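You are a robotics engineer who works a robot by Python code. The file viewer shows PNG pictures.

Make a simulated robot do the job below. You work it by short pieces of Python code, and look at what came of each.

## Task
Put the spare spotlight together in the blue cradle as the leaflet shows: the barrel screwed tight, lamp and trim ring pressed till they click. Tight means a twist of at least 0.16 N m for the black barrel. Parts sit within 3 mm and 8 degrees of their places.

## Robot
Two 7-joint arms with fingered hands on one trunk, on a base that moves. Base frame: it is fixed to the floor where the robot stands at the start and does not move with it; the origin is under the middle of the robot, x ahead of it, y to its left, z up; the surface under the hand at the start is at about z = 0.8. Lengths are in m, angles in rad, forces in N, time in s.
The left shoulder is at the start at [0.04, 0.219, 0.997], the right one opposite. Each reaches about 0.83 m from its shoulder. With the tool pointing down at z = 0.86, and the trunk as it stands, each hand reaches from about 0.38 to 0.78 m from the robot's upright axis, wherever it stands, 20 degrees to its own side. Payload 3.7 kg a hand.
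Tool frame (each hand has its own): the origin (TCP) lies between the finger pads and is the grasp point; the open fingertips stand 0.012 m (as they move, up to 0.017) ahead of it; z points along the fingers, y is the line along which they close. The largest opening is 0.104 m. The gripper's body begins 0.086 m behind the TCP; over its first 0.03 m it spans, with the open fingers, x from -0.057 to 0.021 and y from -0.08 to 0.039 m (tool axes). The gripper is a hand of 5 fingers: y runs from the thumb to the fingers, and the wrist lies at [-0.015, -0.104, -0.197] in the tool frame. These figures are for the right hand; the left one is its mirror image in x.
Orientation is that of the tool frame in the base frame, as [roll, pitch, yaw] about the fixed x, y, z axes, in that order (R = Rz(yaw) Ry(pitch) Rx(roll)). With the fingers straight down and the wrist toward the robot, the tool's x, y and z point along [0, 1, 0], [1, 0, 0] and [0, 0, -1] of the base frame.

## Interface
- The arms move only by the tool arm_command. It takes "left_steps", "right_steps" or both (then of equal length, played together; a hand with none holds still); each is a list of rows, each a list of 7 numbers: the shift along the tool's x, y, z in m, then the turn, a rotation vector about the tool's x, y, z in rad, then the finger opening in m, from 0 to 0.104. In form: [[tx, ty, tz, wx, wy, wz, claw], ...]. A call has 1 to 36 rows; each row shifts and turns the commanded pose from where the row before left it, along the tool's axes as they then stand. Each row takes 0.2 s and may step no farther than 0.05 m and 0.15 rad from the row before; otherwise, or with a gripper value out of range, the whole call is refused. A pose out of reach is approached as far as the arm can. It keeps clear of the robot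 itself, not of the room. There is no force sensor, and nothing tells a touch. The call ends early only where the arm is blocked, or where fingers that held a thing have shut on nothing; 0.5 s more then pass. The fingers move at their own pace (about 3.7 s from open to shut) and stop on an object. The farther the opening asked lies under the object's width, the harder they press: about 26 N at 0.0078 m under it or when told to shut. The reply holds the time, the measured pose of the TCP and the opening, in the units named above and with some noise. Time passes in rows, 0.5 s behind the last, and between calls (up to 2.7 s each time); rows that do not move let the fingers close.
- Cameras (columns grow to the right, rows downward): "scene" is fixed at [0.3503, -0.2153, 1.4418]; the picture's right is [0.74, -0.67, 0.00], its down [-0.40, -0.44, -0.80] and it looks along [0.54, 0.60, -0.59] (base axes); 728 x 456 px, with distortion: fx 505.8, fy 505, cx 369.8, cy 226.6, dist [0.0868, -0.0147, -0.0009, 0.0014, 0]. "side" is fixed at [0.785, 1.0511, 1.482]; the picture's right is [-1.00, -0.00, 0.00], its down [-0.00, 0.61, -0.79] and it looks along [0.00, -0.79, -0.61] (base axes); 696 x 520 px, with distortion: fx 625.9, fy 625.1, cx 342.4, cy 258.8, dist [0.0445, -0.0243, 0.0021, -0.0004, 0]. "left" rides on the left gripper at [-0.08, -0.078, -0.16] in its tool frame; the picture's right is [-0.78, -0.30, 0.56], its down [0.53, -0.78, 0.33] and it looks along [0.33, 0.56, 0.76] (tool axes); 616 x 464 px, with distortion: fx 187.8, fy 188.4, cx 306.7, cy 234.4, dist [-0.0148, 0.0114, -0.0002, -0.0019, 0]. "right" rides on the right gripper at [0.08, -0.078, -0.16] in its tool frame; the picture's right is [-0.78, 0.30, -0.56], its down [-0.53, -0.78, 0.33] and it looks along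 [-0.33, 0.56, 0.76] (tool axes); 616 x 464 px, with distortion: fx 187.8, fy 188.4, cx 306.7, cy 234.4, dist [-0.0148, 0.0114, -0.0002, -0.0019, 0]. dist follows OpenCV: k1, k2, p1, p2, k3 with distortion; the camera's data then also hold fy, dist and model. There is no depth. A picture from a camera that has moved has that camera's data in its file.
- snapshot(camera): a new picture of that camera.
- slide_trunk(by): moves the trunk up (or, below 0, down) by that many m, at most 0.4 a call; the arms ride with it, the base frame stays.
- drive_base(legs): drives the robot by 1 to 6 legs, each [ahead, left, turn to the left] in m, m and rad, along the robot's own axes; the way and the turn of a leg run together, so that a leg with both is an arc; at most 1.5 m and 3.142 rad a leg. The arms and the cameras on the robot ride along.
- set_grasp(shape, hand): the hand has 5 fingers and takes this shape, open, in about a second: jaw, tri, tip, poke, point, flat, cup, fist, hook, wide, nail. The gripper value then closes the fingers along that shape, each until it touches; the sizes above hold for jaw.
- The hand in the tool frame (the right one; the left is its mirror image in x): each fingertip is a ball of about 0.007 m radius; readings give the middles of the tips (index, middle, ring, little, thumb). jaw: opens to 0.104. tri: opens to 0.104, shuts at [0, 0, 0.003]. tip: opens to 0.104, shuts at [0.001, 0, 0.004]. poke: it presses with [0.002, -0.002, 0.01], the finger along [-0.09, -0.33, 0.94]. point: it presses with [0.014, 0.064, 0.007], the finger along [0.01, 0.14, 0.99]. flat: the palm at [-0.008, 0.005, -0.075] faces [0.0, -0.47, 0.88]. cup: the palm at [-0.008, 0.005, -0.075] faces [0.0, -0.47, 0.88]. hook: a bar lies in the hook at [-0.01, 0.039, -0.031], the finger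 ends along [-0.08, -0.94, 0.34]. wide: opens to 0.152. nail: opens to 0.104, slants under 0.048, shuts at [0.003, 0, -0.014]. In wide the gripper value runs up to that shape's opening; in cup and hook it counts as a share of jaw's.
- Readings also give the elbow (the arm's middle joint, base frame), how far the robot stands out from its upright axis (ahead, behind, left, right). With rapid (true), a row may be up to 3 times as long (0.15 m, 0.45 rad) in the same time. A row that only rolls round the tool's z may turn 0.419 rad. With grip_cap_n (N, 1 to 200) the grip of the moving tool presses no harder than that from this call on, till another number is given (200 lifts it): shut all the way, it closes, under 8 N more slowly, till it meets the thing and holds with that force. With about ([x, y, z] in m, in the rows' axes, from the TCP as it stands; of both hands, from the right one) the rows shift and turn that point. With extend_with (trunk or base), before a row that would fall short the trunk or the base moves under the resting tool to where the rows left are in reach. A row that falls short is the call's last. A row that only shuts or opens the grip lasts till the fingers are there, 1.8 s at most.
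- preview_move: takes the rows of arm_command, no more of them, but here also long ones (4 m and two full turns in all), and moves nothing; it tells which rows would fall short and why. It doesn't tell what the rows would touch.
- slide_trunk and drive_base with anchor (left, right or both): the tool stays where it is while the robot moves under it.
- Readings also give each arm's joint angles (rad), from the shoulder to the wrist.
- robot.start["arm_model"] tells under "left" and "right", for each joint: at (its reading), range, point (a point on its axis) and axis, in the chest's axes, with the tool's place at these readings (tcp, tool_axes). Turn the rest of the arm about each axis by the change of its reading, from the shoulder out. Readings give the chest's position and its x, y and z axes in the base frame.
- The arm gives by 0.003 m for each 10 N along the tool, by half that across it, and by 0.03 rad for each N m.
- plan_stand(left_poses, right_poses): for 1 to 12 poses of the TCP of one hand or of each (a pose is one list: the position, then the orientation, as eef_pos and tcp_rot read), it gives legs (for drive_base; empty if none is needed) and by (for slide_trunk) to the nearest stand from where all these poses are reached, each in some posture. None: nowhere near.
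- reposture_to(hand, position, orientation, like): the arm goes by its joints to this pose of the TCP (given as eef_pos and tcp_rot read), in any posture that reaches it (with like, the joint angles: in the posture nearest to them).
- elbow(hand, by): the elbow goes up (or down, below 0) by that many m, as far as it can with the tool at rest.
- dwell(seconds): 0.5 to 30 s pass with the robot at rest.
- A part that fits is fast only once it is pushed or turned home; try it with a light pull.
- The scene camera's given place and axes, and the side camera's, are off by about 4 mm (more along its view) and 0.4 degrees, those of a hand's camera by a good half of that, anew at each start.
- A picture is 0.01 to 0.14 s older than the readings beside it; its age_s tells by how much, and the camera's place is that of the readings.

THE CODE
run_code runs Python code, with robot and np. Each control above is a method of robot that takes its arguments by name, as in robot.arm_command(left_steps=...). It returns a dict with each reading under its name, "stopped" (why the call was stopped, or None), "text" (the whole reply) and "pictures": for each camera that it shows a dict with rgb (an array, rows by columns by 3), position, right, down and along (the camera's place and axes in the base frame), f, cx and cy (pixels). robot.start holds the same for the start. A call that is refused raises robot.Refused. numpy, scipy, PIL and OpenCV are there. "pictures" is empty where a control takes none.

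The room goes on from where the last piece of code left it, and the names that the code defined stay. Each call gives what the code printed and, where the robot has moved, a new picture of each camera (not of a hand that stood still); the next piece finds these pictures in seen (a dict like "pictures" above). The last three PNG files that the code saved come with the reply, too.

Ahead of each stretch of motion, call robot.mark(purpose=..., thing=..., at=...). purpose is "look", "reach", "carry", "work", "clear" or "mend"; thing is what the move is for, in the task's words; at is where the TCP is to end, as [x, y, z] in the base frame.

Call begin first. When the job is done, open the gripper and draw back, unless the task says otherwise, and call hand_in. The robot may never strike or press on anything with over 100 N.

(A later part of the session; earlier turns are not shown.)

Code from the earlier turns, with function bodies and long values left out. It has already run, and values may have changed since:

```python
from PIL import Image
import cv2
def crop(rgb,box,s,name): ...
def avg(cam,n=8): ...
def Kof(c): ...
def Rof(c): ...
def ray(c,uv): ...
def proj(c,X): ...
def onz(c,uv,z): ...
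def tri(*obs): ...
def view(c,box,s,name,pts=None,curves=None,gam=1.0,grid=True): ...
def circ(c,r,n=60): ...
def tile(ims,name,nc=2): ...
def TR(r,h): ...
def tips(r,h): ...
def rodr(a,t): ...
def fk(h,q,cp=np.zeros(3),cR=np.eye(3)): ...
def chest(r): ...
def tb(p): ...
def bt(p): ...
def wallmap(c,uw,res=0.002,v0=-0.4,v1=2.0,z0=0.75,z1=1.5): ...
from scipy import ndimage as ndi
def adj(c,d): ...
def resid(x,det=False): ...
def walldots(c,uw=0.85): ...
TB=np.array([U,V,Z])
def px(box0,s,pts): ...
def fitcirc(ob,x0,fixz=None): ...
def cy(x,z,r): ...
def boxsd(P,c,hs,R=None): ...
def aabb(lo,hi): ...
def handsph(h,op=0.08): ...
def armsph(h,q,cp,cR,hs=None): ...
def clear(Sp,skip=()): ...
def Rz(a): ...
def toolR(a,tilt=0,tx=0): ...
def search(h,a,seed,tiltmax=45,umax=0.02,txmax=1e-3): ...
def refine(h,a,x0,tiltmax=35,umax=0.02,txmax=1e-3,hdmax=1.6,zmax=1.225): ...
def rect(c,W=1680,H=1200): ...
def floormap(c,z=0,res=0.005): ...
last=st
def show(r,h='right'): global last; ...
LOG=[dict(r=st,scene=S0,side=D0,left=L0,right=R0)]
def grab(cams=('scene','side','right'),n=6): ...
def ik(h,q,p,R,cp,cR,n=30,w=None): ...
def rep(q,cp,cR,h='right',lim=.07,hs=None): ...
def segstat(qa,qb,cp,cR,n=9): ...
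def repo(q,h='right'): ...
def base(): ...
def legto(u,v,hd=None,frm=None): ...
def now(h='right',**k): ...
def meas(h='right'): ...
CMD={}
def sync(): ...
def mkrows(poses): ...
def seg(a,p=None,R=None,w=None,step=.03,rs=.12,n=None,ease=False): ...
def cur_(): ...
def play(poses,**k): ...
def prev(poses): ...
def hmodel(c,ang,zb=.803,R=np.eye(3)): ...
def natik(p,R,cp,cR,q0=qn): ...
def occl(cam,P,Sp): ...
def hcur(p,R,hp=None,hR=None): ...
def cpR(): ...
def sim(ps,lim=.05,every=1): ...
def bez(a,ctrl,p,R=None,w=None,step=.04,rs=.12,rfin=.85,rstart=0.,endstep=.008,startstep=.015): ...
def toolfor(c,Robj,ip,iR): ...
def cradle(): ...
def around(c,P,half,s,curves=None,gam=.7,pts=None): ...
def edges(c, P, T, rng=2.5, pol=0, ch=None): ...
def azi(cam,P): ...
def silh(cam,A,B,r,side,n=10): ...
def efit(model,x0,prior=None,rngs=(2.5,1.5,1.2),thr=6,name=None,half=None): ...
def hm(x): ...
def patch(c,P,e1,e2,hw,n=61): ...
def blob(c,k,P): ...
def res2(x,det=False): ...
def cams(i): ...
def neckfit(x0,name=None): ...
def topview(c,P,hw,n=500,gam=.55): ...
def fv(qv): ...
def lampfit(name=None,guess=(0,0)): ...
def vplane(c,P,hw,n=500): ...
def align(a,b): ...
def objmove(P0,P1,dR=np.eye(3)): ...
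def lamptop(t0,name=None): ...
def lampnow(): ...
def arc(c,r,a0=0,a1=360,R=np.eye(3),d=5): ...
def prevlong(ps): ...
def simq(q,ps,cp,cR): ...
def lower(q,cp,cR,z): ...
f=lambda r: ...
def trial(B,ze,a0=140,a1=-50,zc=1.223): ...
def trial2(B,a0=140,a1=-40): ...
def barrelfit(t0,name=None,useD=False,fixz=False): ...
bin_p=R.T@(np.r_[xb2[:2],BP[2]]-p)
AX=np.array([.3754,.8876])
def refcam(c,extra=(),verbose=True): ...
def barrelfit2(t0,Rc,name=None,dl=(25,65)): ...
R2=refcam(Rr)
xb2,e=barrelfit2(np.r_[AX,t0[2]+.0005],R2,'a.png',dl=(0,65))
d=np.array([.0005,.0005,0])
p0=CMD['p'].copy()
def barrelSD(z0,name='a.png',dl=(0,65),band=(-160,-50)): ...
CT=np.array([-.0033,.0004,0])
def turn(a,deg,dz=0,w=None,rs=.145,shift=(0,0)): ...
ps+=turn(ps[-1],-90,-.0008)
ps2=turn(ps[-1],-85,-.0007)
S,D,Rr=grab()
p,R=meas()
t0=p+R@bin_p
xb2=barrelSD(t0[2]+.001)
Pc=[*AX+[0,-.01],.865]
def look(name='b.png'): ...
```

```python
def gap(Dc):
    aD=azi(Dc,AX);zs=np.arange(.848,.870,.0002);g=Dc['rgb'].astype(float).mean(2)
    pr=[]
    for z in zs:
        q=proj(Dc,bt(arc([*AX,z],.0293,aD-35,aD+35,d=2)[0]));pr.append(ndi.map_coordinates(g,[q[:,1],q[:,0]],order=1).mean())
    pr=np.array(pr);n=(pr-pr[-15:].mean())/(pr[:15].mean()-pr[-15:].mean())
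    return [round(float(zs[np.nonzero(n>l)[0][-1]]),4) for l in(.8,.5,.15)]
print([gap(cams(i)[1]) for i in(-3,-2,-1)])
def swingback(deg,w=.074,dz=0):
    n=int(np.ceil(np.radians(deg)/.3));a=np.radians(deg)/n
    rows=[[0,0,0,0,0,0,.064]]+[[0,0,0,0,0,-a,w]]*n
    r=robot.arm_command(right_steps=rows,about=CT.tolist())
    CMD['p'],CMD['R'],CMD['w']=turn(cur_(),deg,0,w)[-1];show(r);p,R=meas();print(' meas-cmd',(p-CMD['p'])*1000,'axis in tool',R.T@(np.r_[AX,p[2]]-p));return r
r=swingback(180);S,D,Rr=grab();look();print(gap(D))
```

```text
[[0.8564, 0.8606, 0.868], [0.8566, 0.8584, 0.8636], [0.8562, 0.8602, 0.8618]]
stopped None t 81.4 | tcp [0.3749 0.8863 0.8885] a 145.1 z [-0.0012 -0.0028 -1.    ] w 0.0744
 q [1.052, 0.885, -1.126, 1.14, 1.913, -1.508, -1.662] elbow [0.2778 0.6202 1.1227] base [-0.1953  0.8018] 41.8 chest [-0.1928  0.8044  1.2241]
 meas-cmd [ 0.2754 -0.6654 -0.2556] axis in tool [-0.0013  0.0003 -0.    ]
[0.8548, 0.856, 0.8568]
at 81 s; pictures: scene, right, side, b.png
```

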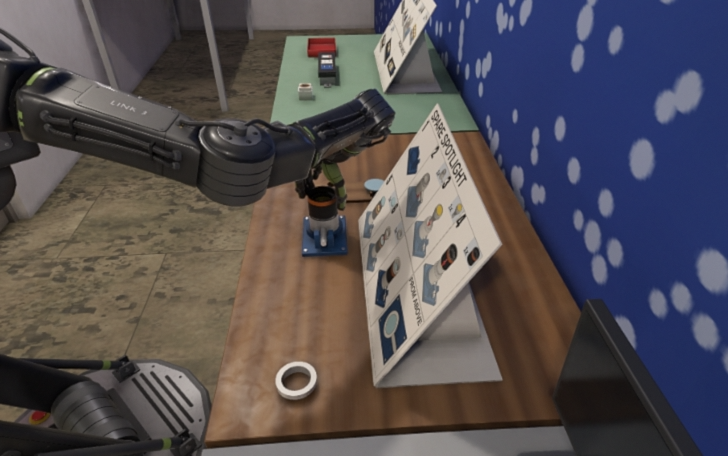

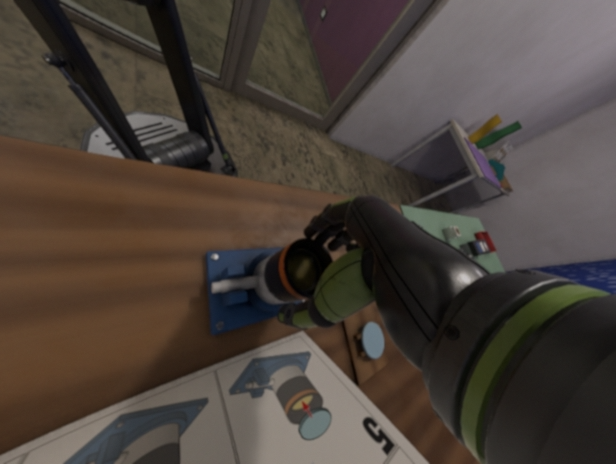

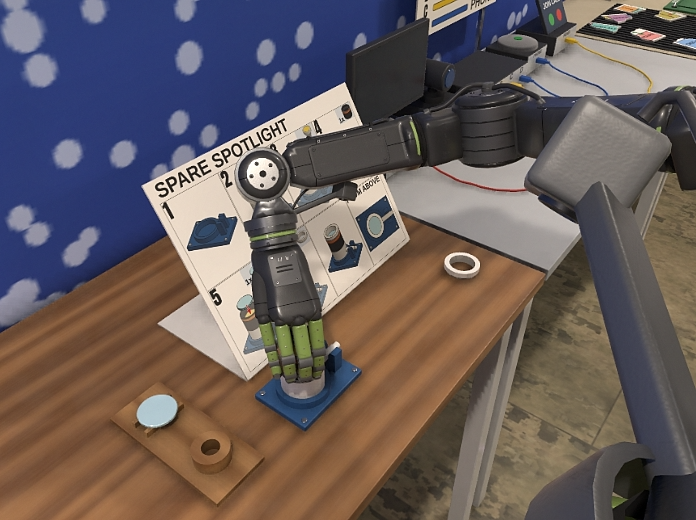

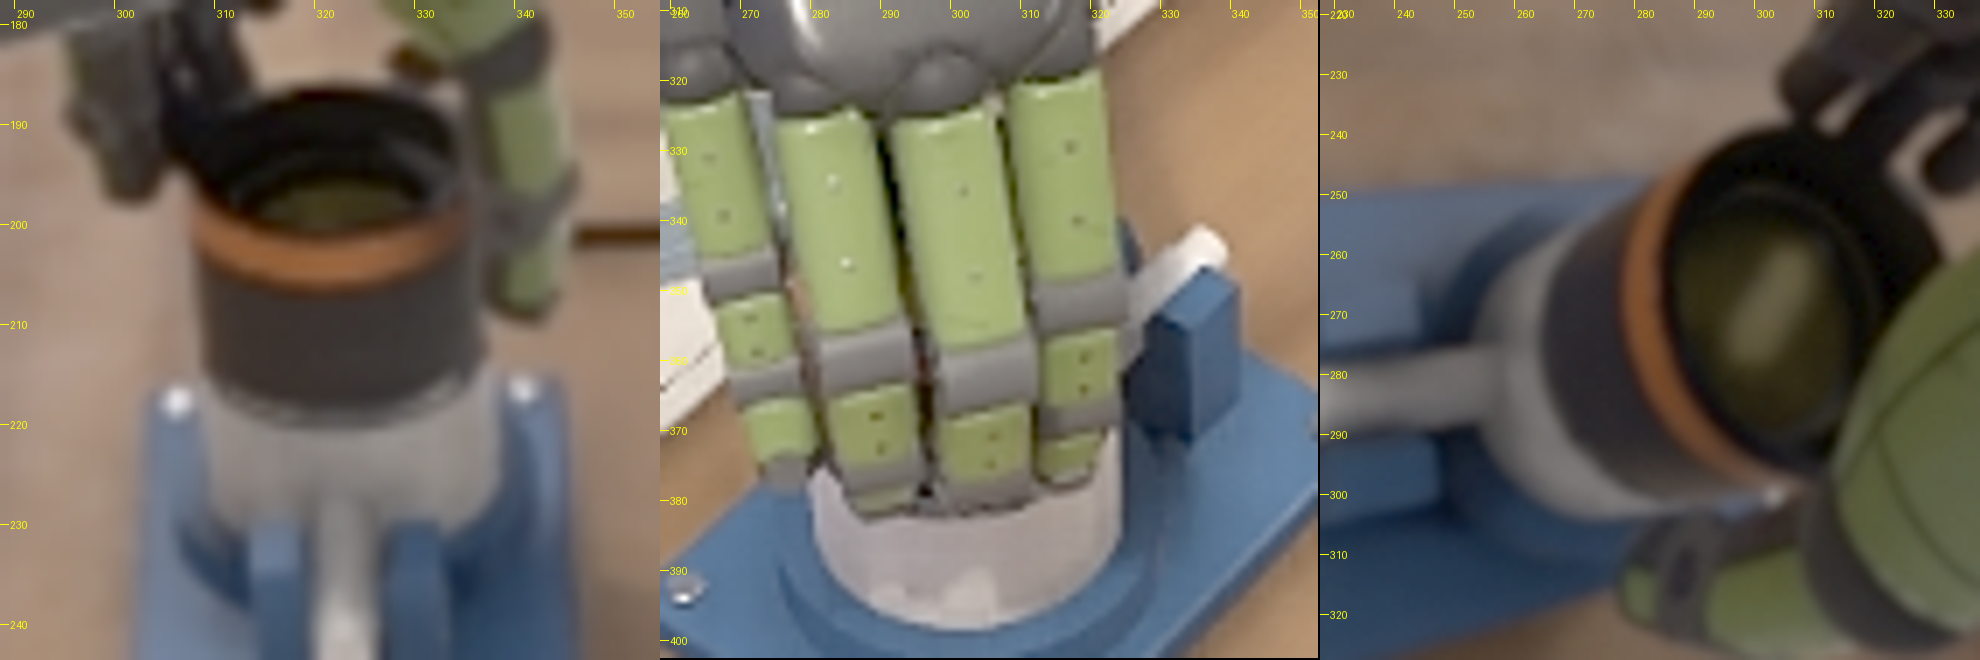

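```python
def stroke(deg=180,cap=16,dz=-.0018,up=.0018):
    ps=seg(cur_(),CMD['p']+[0,0,up],w=.064,n=1);ps+=seg(ps[-1],w=.041,n=1);ps+=turn(ps[-1],-deg,dz)
    return play(ps,grip_cap_n=cap)
r=stroke();S,D,Rr=grab();look();print(gap(D),last['right_fingertips'])
```

```text
stopped None t 87.2 | tcp [0.3786 0.8922 0.889 ] a -35.0 z [ 0.0055 -0.0002 -1.    ] w 0.0494
 q [0.85, 0.723, -1.011, 1.71, 0.469, -1.986, 1.993] elbow [0.2538 0.649  1.0686] base [-0.1953  0.8018] 41.8 chest [-0.1959  0.8045  1.2233]
 meas-cmd mm [ 0.9 -0.7  0.2] deg [-0.01 -0.31 -0.01] ({'leaf': ('fing', 0.054)}, array([0.254, 0.648, 1.067]))
["right joints allow a turn about the tool's z of: [1.047, -4.712]"]
[0.8564, 0.8586, 0.8612] [[0.0061, 0.0315, 0.0043], [-0.0107, 0.0325, 0.0035], [-0.0267, 0.0247, -0.0004], [-0.0423, 0.0276, -0.0113], [-0.0007, -0.0336, 0.0025]]
at 87 s; pictures: scene, right, side, b.png
```

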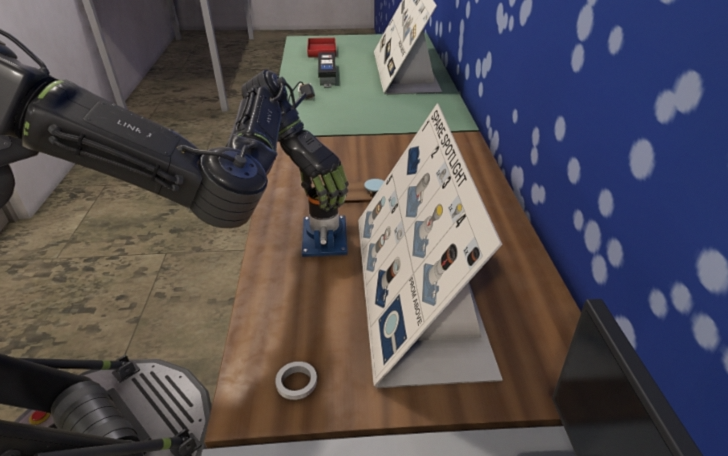

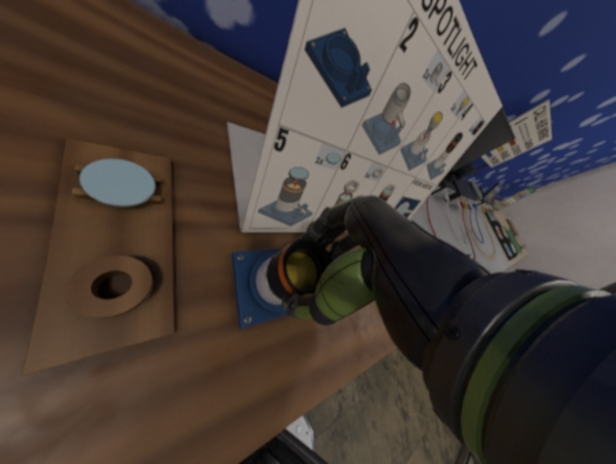

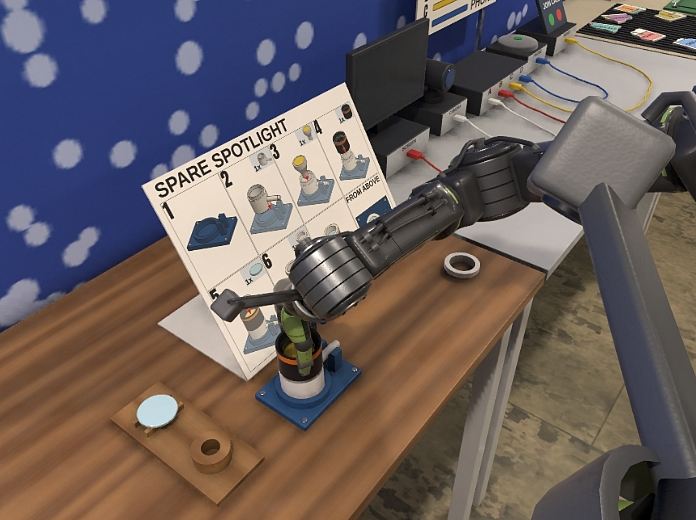

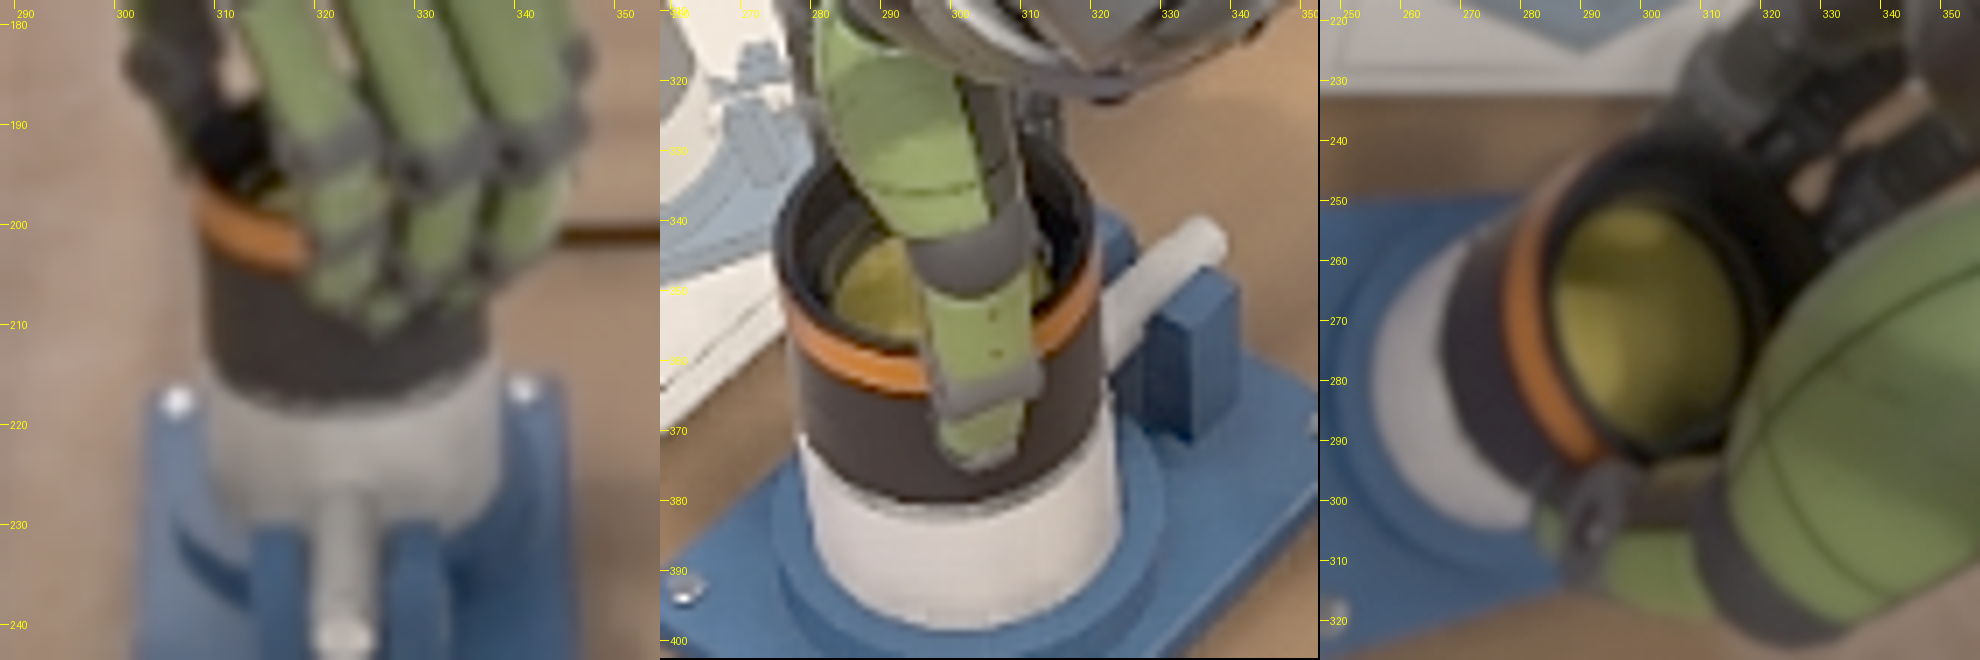

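```python
Dh1=cams(-3)[1];Sh1=cams(-2)[0]
r=play(seg(cur_(),w=.064,n=1));S,D,Rr=grab();print(gap(D))
def unroll(c,a0,a1,z0=.84,z1=.91):
    aa,zz=np.meshgrid(np.radians(np.linspace(a0,a1,480)),np.linspace(z1,z0,560))
    q=proj(c,bt(np.c_[AX[0]+.0293*np.cos(aa.ravel()),AX[1]+.0293*np.sin(aa.ravel()),zz.ravel()]))
    m=cv2.remap(c['rgb'],q[:,0].reshape(aa.shape).astype('f'),q[:,1].reshape(aa.shape).astype('f'),cv2.INTER_CUBIC)
    return m
def bandz(c,a0,a1):
    m=unroll(c,a0,a1).astype(float);o=(m[...,0]-m[...,2]).mean(1);z=np.linspace(.91,.84,560);w=np.clip(o-o.max()*.5,0,None);return round(float((w*z).sum()/w.sum()),4)
def ur(c,a0,a1):
    m=(255*(unroll(c,a0,a1)/255)**.6).astype(np.uint8);m[::80,::6]=(255,255,0);return Image.fromarray(m)
Sh0=cams(-5)[0]
print('scene',[bandz(c,-145,-115) for c in(Sh0,Sh1,S)],'side',[bandz(c,85,115) for c in(Dh1,D)])
tile([ur(Sh0,-150,-30),ur(Sh1,-150,-30),ur(S,-150,-30),ur(cams(-5)[1],72,192),ur(Dh1,72,192),ur(D,72,192)],'a.png',3)
```

```text
stopped None t 88.7 | tcp [0.3776 0.8921 0.8862] a -35.1 z [-0.0019  0.0001 -1.    ] w 0.0647
 q [0.846, 0.723, -1.007, 1.71, 0.475, -1.986, 1.993] elbow [0.2518 0.6464 1.0673] base [-0.1953  0.8018] 41.8 chest [-0.1939  0.8037  1.2242]
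 meas-cmd mm [-0.2 -0.8 -2.6] deg [ 0.01  0.11 -0.07] ({'leaf': ('fing', 0.054)}, array([0.256, 0.647, 1.067]))
["right joints allow a turn about the tool's z of: [1.047, -4.712]"]
[0.8558, 0.8572, 0.8606]
scene [0.898, 0.8969, 0.8959] side [0.8964, 0.8963]
at 89 s; pictures: scene, right, side, a.png
```

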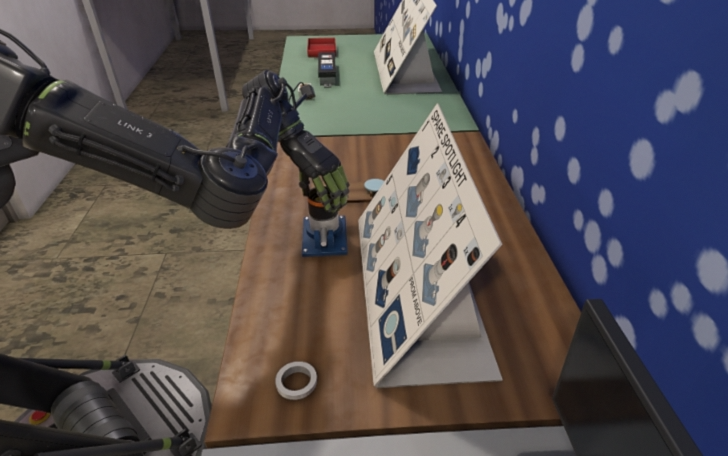

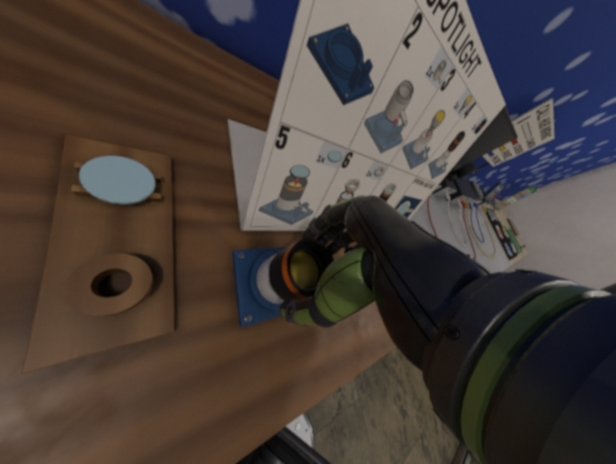

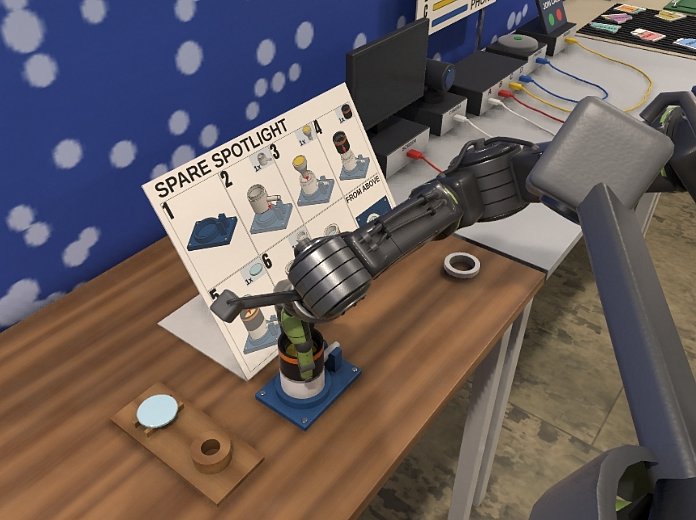

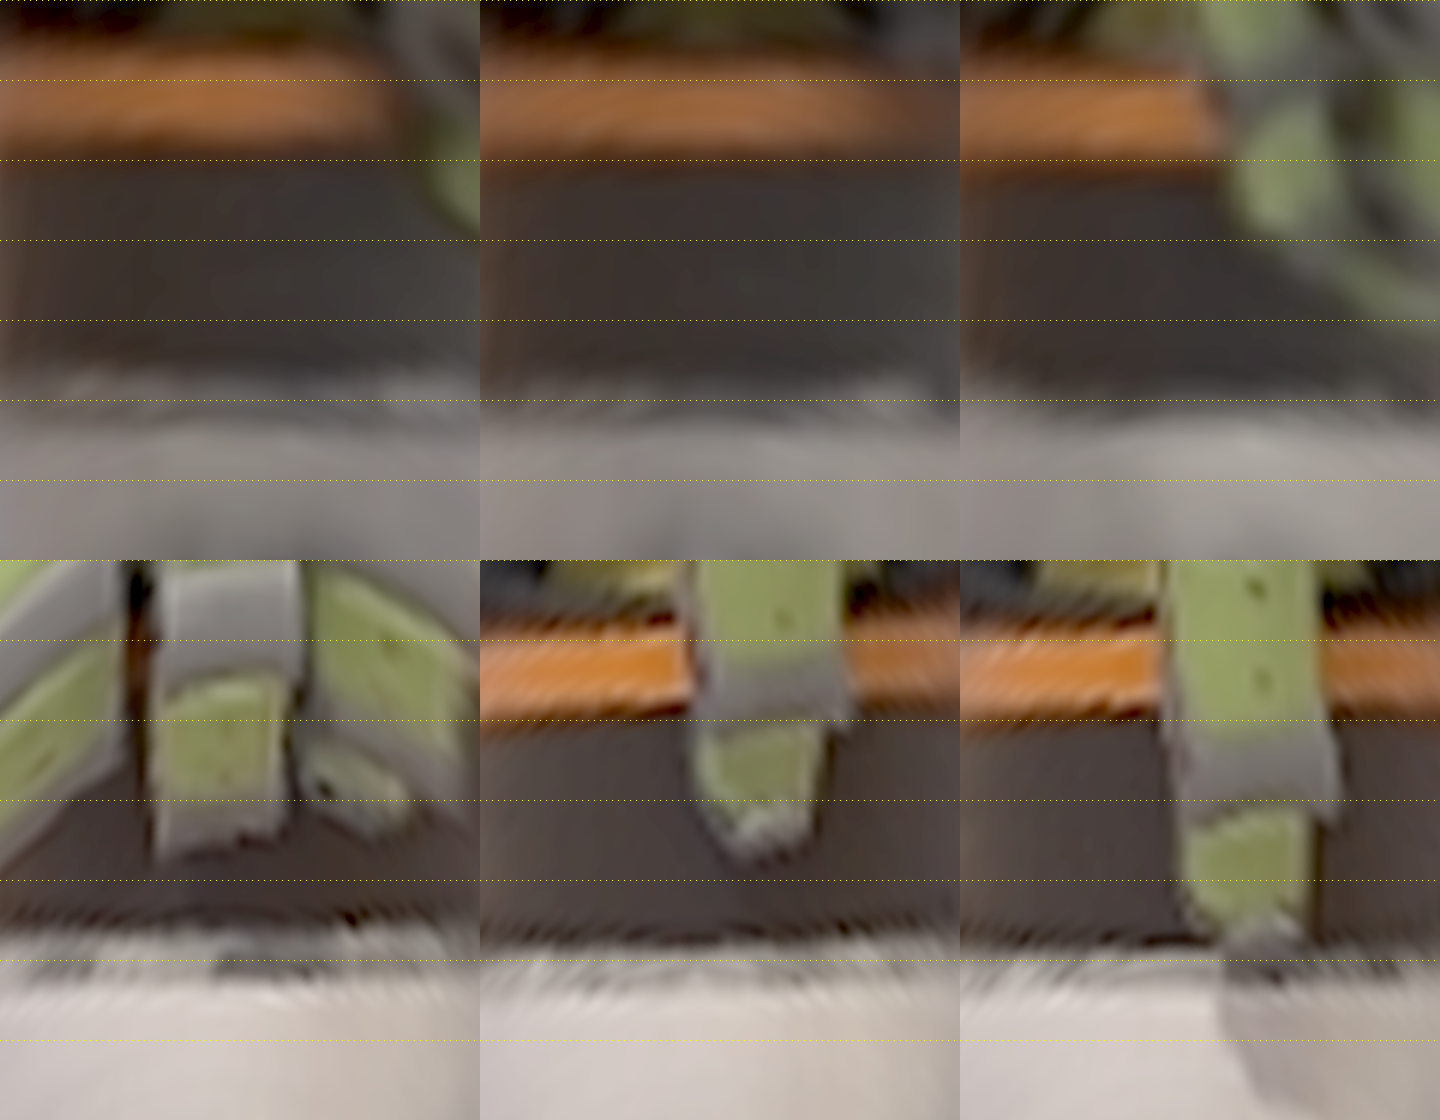

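```python
def axis_in_tool(i,ztop):
    Rc=cams(i)[2];r=LOG[i]['r'];p,R=TR(r,'right');p=tb(p);R=TB@R;aR=azi(Rc,AX)
    c=LOG[i]['right'];Mt=np.array([[-0.78,0.30,-0.56],[-0.53,-0.78,0.33],[-0.33,0.56,0.76]])
    def m(x):
        t=np.r_[x,ztop];return [(Rc,arc(t-[0,0,.0418],.0293,aR-60,aR+45)),(Rc,arc(t-[0,0,.0108],.0299,aR-60,aR+55),0,[-1,0,1]),(Rc,arc(t,.0293,aR-130,aR-85))]
    x,e=efit(m,AX,thr=5);return (R.T@(np.r_[x,ztop]-p)*1000).round(1),((x-AX)*1000).round(1),(R.T@(tb(c['position'])-p)*1000).round(1)
for i,z in((-5,.9044),(-4,.9033),(-3,.9033),(-2,.9023),(-1,.9023)): print(i,axis_in_tool(i,z))
q=np.array(last['right_joint angles']);a=cur_()
for dg in(225,-240,240,-240):
    ps=turn(a,dg,rs=np.radians(5));Q,E=simq(q,ps,*cpR());q=Q[-1];a=ps[-1]
    print(q.round(2),round(E,4),'rate',(np.abs(np.diff(Q,axis=0)).max(0)/np.radians(5)).round(1),Q[:,5].max().round(2),min(clear(armsph('right',x,*cpR())[2])['leaf'].min() for x in Q))
```

```text
-5 (array([ -4.2,  -1.8, -12.1]), array([2.6, 0.1]), array([  78.9,  -78.6, -159.5]))
-4 (array([ -3.9,  -1.2, -11. ]), array([0.3, 2.1]), array([  79.4,  -78.2, -158.7]))
-3 (array([ -2. ,  -0.6, -14.8]), array([1.2, 0.1]), array([  80.2,  -76.9, -159. ]))
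-2 (array([ -2.1,  -1.7, -13.3]), array([0.6, 3.9]), array([  82.3,  -79. , -160. ]))
-1 (array([ -4. ,  -0.5, -16.1]), array([-0.4,  1.5]), array([  81.7,  -78.9, -161.7]))
[ 1.22  0.63 -1.3   0.82  1.76 -1.9  -2.38] 0.0 rate [0.2 0.4 0.2 0.5 1.3 0.9 2. ] -0.72 0.045459624424743654
[ 1.05  0.71 -1.26  1.58  0.73 -2.01  2.33] 0.0 rate [1.  0.4 1.3 0.5 1.3 0.9 2. ] -0.71 0.04546068047001423
[ 1.3   0.64 -1.53  0.82  1.93 -1.82 -2.4 ] 0.0 rate [0.2 0.4 0.2 0.5 1.6 0.9 2.2] -0.62 0.04545975621631108
[ 1.1   0.72 -1.32  1.58  0.77 -1.98  2.35] 0.0 rate [0.2 0.4 0.3 0.5 1.6 0.9 2.3] -0.61 0.04546089908764656
at 89 s; pictures: none, as the robot has not moved
```

```python
def swingback(deg,w=.074,shift=None,release=True):
    rows=[[0,0,0,0,0,0,.064]] if release else []
    a0=cur_()
    if shift is not None:
        rows.append([*(CMD['R'].T@shift),0,0,-.14,w]);deg_=np.radians(deg)-.14;a0=(a0[0]+shift,a0[1],w)
    else: deg_=np.radians(deg)
    n=int(np.ceil(deg_/.3));rows+=[[0,0,0,0,0,-deg_/n,w]]*n
    r=robot.arm_command(right_steps=[[float(x) for x in q] for q in rows],about=CT.tolist())
    c=a0[0]+a0[1]@CT;R=a0[1]@Rz(-np.radians(deg));CMD['p'],CMD['R'],CMD['w']=c-R@CT,R,w
    show(r);p,R=meas();print(' meas-cmd',(p-CMD['p'])*1000,'axis in tool',R.T@(np.r_[AX,p[2]]-p));return r
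prevlong(turn(cur_(),225,rs=.3)+turn(turn(cur_(),225)[-1],-240,rs=.3))
r=swingback(225,shift=np.array([-.0006,-.0014,0]),release=False);S,D,Rr=grab();print(axis_in_tool(-1,.9023),now());look()
```

```text
every row is in reach
stopped None t 92.4 | tcp [0.378  0.884  0.8877] a -169.9 z [-0.0055 -0.001  -1.    ] w 0.074
 q [1.223, 0.646, -1.326, 0.84, 1.782, -1.892, -2.377] elbow [0.2814 0.6967 1.1376] base [-0.1953  0.8017] 41.8 chest [-0.1942  0.8053  1.2235]
 meas-cmd [ 1.385  -1.3496 -1.0556] axis in tool [-0.004   0.0019  0.    ]
(array([ -3.4,  -0.2, -14.6]), array([ 2.3, -0.2]), array([  81.2,  -77.4, -159.6])) ({'leaf': ('thumb', 0.052)}, array([0.284, 0.703, 1.138]))
at 92 s; pictures: scene, right, side, b.png
```

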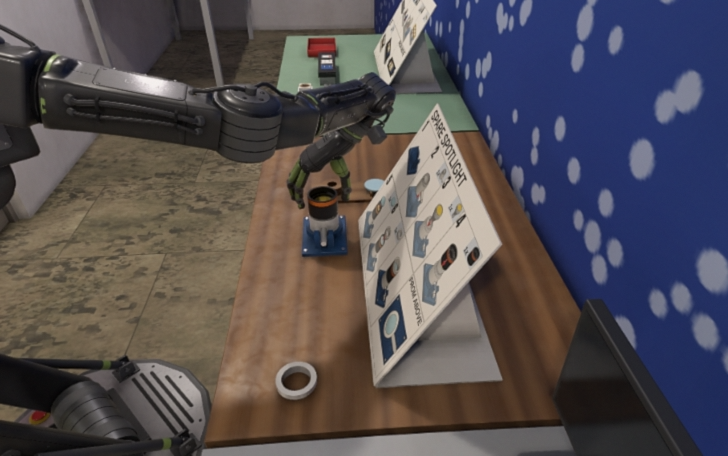

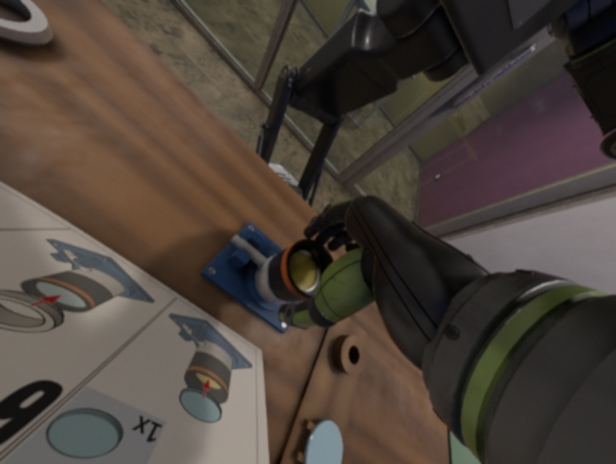

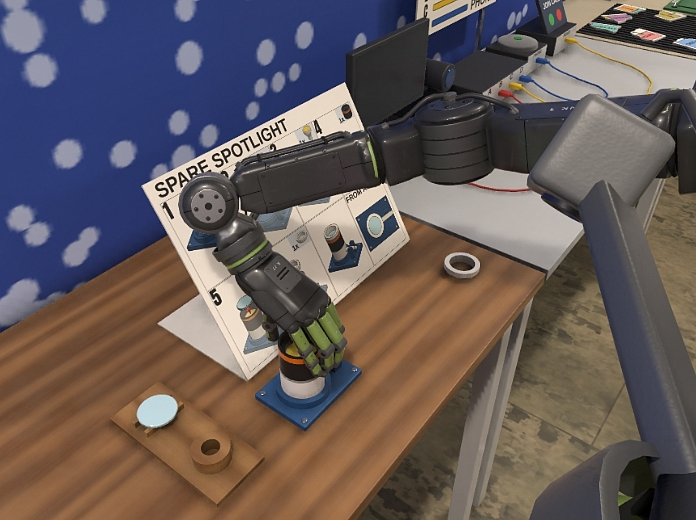

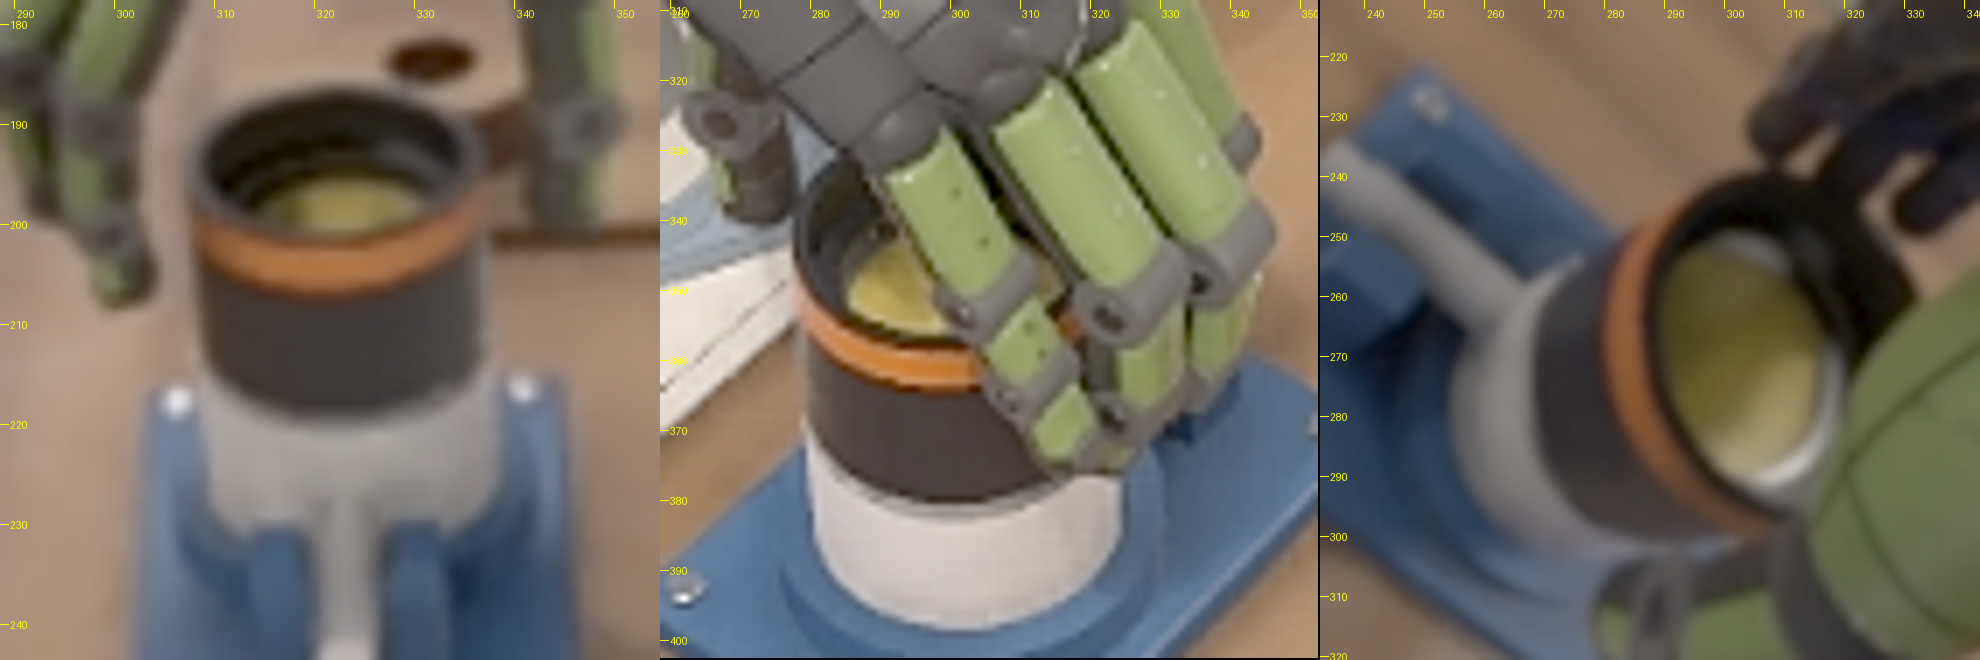

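```python
def stroke(deg=240,cap=16,up=.0018,pre=.0016):
    ps=seg(cur_(),CMD['p']+[0,0,up],w=.064,n=1);ps+=seg(ps[-1],w=.041,n=1);ps+=turn(ps[-1],-16,-pre);ps+=turn(ps[-1],-(deg-16),-.002*deg/360)
    return play(ps,grip_cap_n=cap)
def state(): print('band scene',bandz(S,-150,-125),'side',bandz(D,85,110),'gap',gap(D))
state()
r=stroke();S,D,Rr=grab();look();state();print(last['right_fingertips'])
```

```text
band scene 0.8953 side 0.8963 gap [0.8562, 0.8582, 0.861]
stopped None t 99.5 | tcp [0.3781 0.8908 0.8863] a -50.4 z [ 0.0046 -0.0009 -1.    ] w 0.0484
 q [1.035, 0.716, -1.236, 1.597, 0.716, -2.018, 2.325] elbow [0.2714 0.6633 1.1016] base [-0.1953  0.8018] 41.8 chest [-0.1956  0.8049  1.224 ]
 meas-cmd mm [ 0.2 -0.2 -1.3] deg [-0.05 -0.26 -0.42] ({'leaf': ('fing', 0.061)}, array([0.272, 0.668, 1.101]))
["right joints allow a turn about the tool's z of: [0.873, -4.887]"]
band scene 0.8932 side 0.8977 gap [0.857, 0.8588, 0.861]
[[0.0059, 0.0323, 0.0038], [-0.011, 0.0341, 0.0039], [-0.0276, 0.0261, 0.001], [-0.0433, 0.029, -0.0116], [0.0002, -0.0332, 0.0034]]
at 100 s; pictures: scene, right, side, b.png
```

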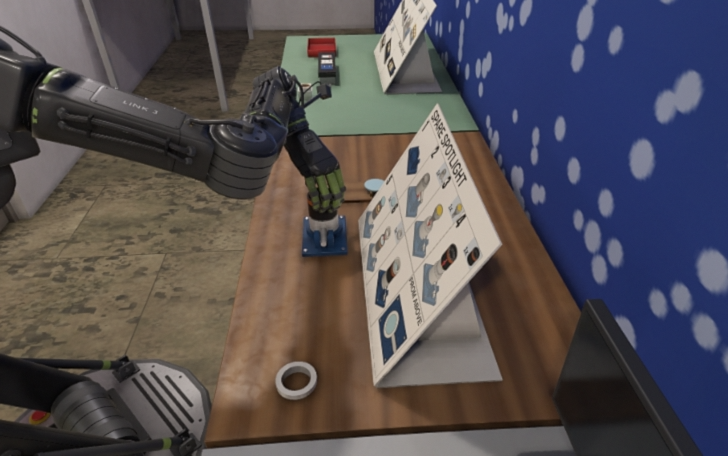

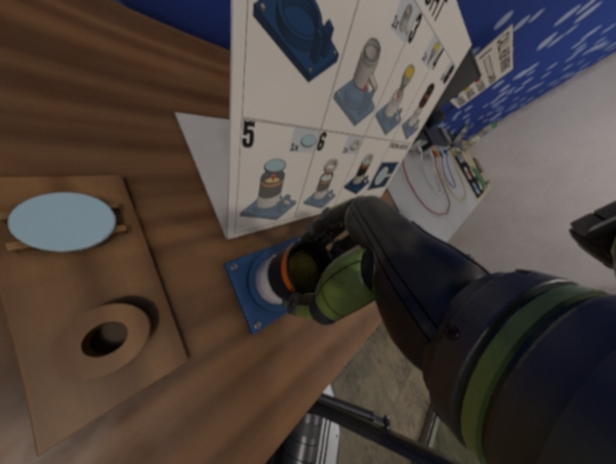

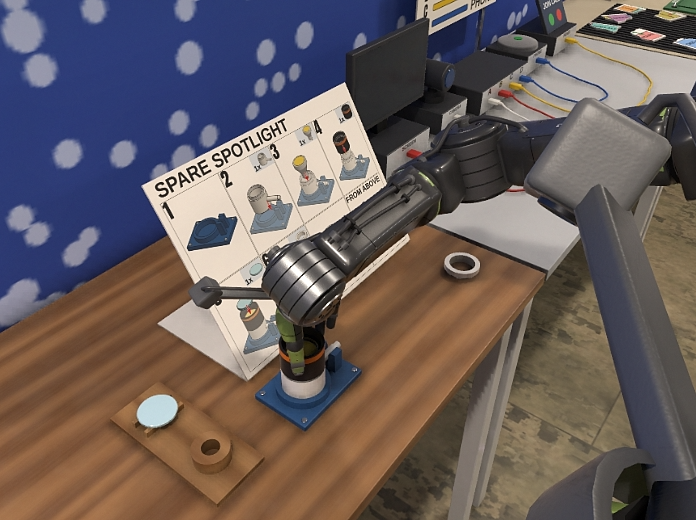

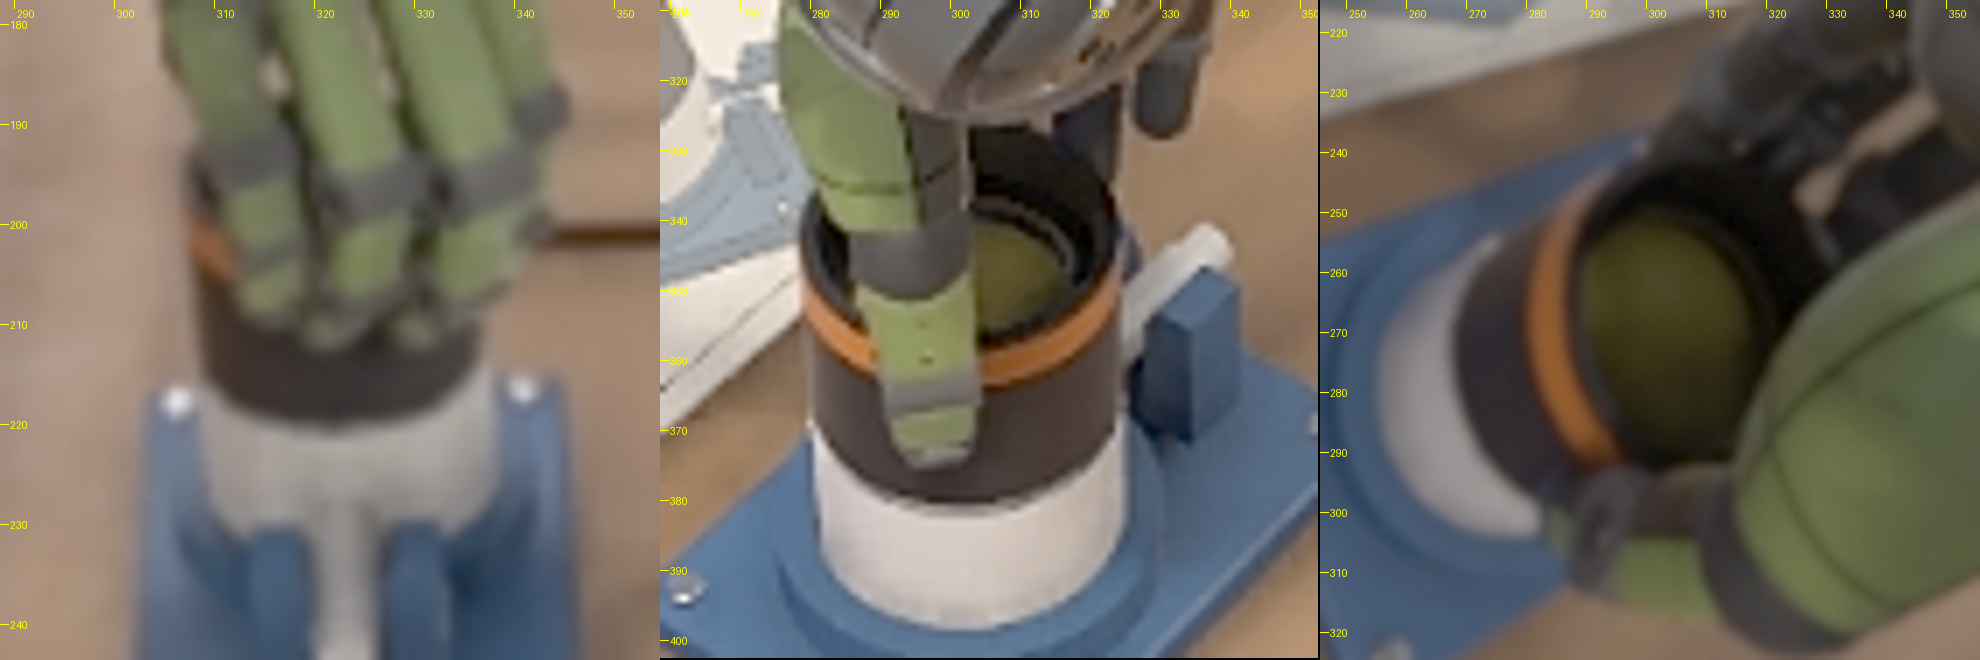

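```python
r=swingback(240);S,D,Rr=grab();state();print(axis_in_tool(-1,.901),now());look()
```

```text
stopped None t 103.8 | tcp [0.3769 0.8847 0.889 ] a -170.3 z [-0.0072  0.0028 -1.    ] w 0.0728
 q [1.312, 0.661, -1.545, 0.846, 1.944, -1.817, -2.393] elbow [0.2875 0.6986 1.1567] base [-0.1953  0.8018] 41.8 chest [-0.1943  0.8061  1.2222]
 meas-cmd [ 0.3383 -0.6393  1.3778] axis in tool [-0.0031  0.001   0.    ]
band scene 0.8929 side 0.8962 gap [0.8564, 0.8578, 0.8598]
(array([ -2.2,  -0.9, -12. ]), array([ 2.1, -0.6]), array([  80.2,  -78.2, -158. ])) ({'leaf': ('thumb', 0.052)}, array([0.289, 0.703, 1.156]))
at 104 s; pictures: scene, right, side, b.png
```

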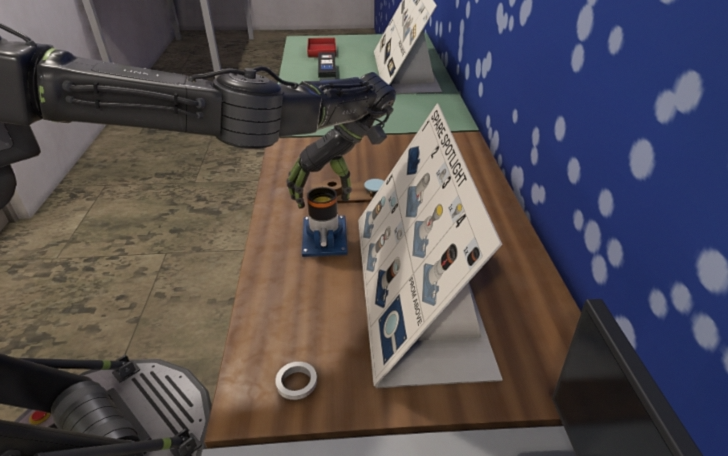

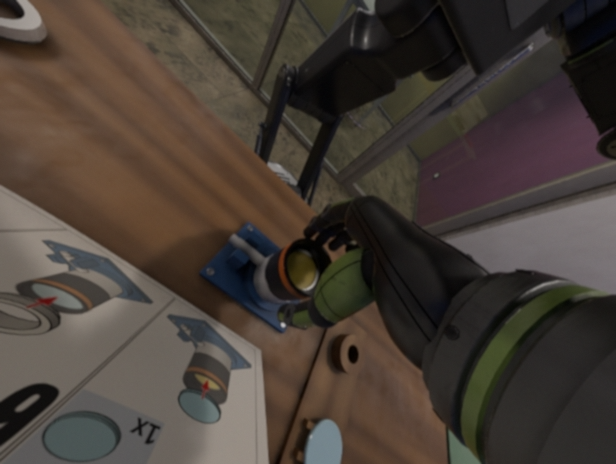

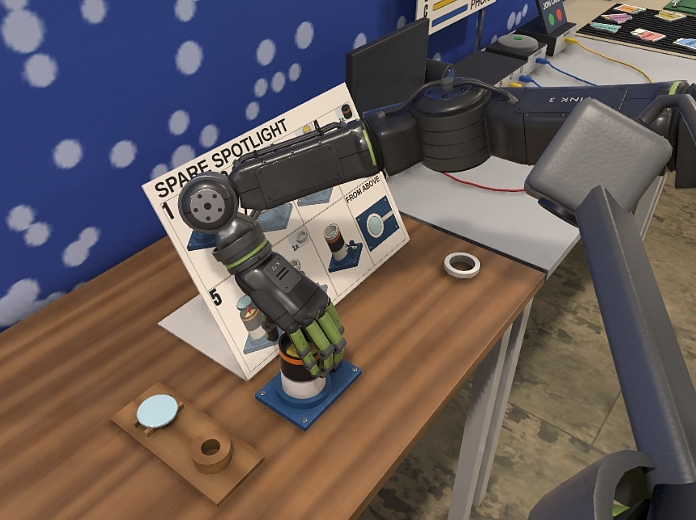

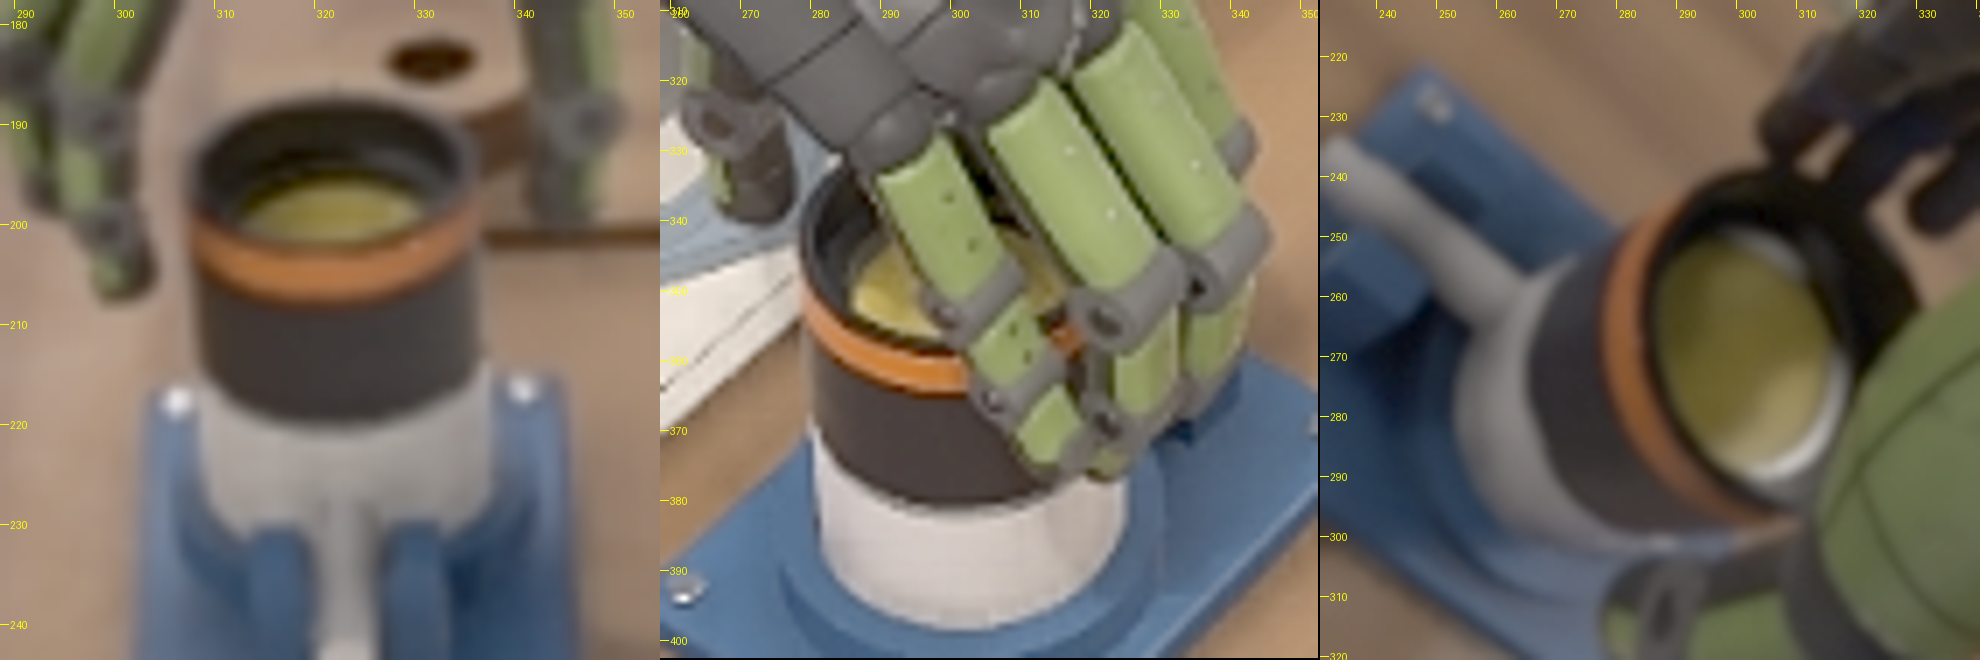

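```python
def bandfit(name=None,sa=(-160,-20),da=(55,125)):
    x,e=efit(lambda x:[(S,arc(x-[0,0,.0108],.0299,*sa),0,[-1,0,1]),(D,arc(x-[0,0,.0108],.0299,*da,d=3),0,[-1,0,1]),(S,arc(x-[0,0,.002],.0299,*sa),0,[1,0,-1]),(D,arc(x-[0,0,.002],.0299,*da,d=3),0,[1,0,-1])],[*AX,.900],name=name,thr=8);return x.round(5),round(e,2)
print(bandfit())
Sx,Dx=S,D;S,D,_=cams(-3);print(bandfit());S,D=Sx,Dx
r=stroke(up=.001);S,D,Rr=grab();look();state();print(last['right_fingertips'])
```

```text
(array([0.3751, 0.8861, 0.9014]), 0.12)
(array([0.3759, 0.887 , 0.9028]), 0.14)
stopped None t 110.9 | tcp [0.3784 0.8899 0.888 ] a -50.3 z [-0.0058 -0.004  -1.    ] w 0.0488
 q [1.148, 0.733, -1.398, 1.592, 0.834, -1.958, 2.389] elbow [0.2826 0.6725 1.1254] base [-0.1953  0.8018] 41.8 chest [-0.1946  0.8058  1.2221]
 meas-cmd mm [ 0.5 -1.1  2.3] deg [-0.23  0.33 -0.31] ({'leaf': ('fing', 0.06)}, array([0.281, 0.671, 1.123]))
["right joints allow a turn about the tool's z of: [0.873, -2.094]"]
band scene 0.8933 side 0.8952 gap [0.857, 0.858, 0.8594]
[[0.006, 0.0333, 0.0043], [-0.0126, 0.034, 0.0038], [-0.0281, 0.0273, 0.0001], [-0.0422, 0.0309, -0.0119], [0.0008, -0.0322, 0.0032]]
at 111 s; pictures: scene, right, side, b.png
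```

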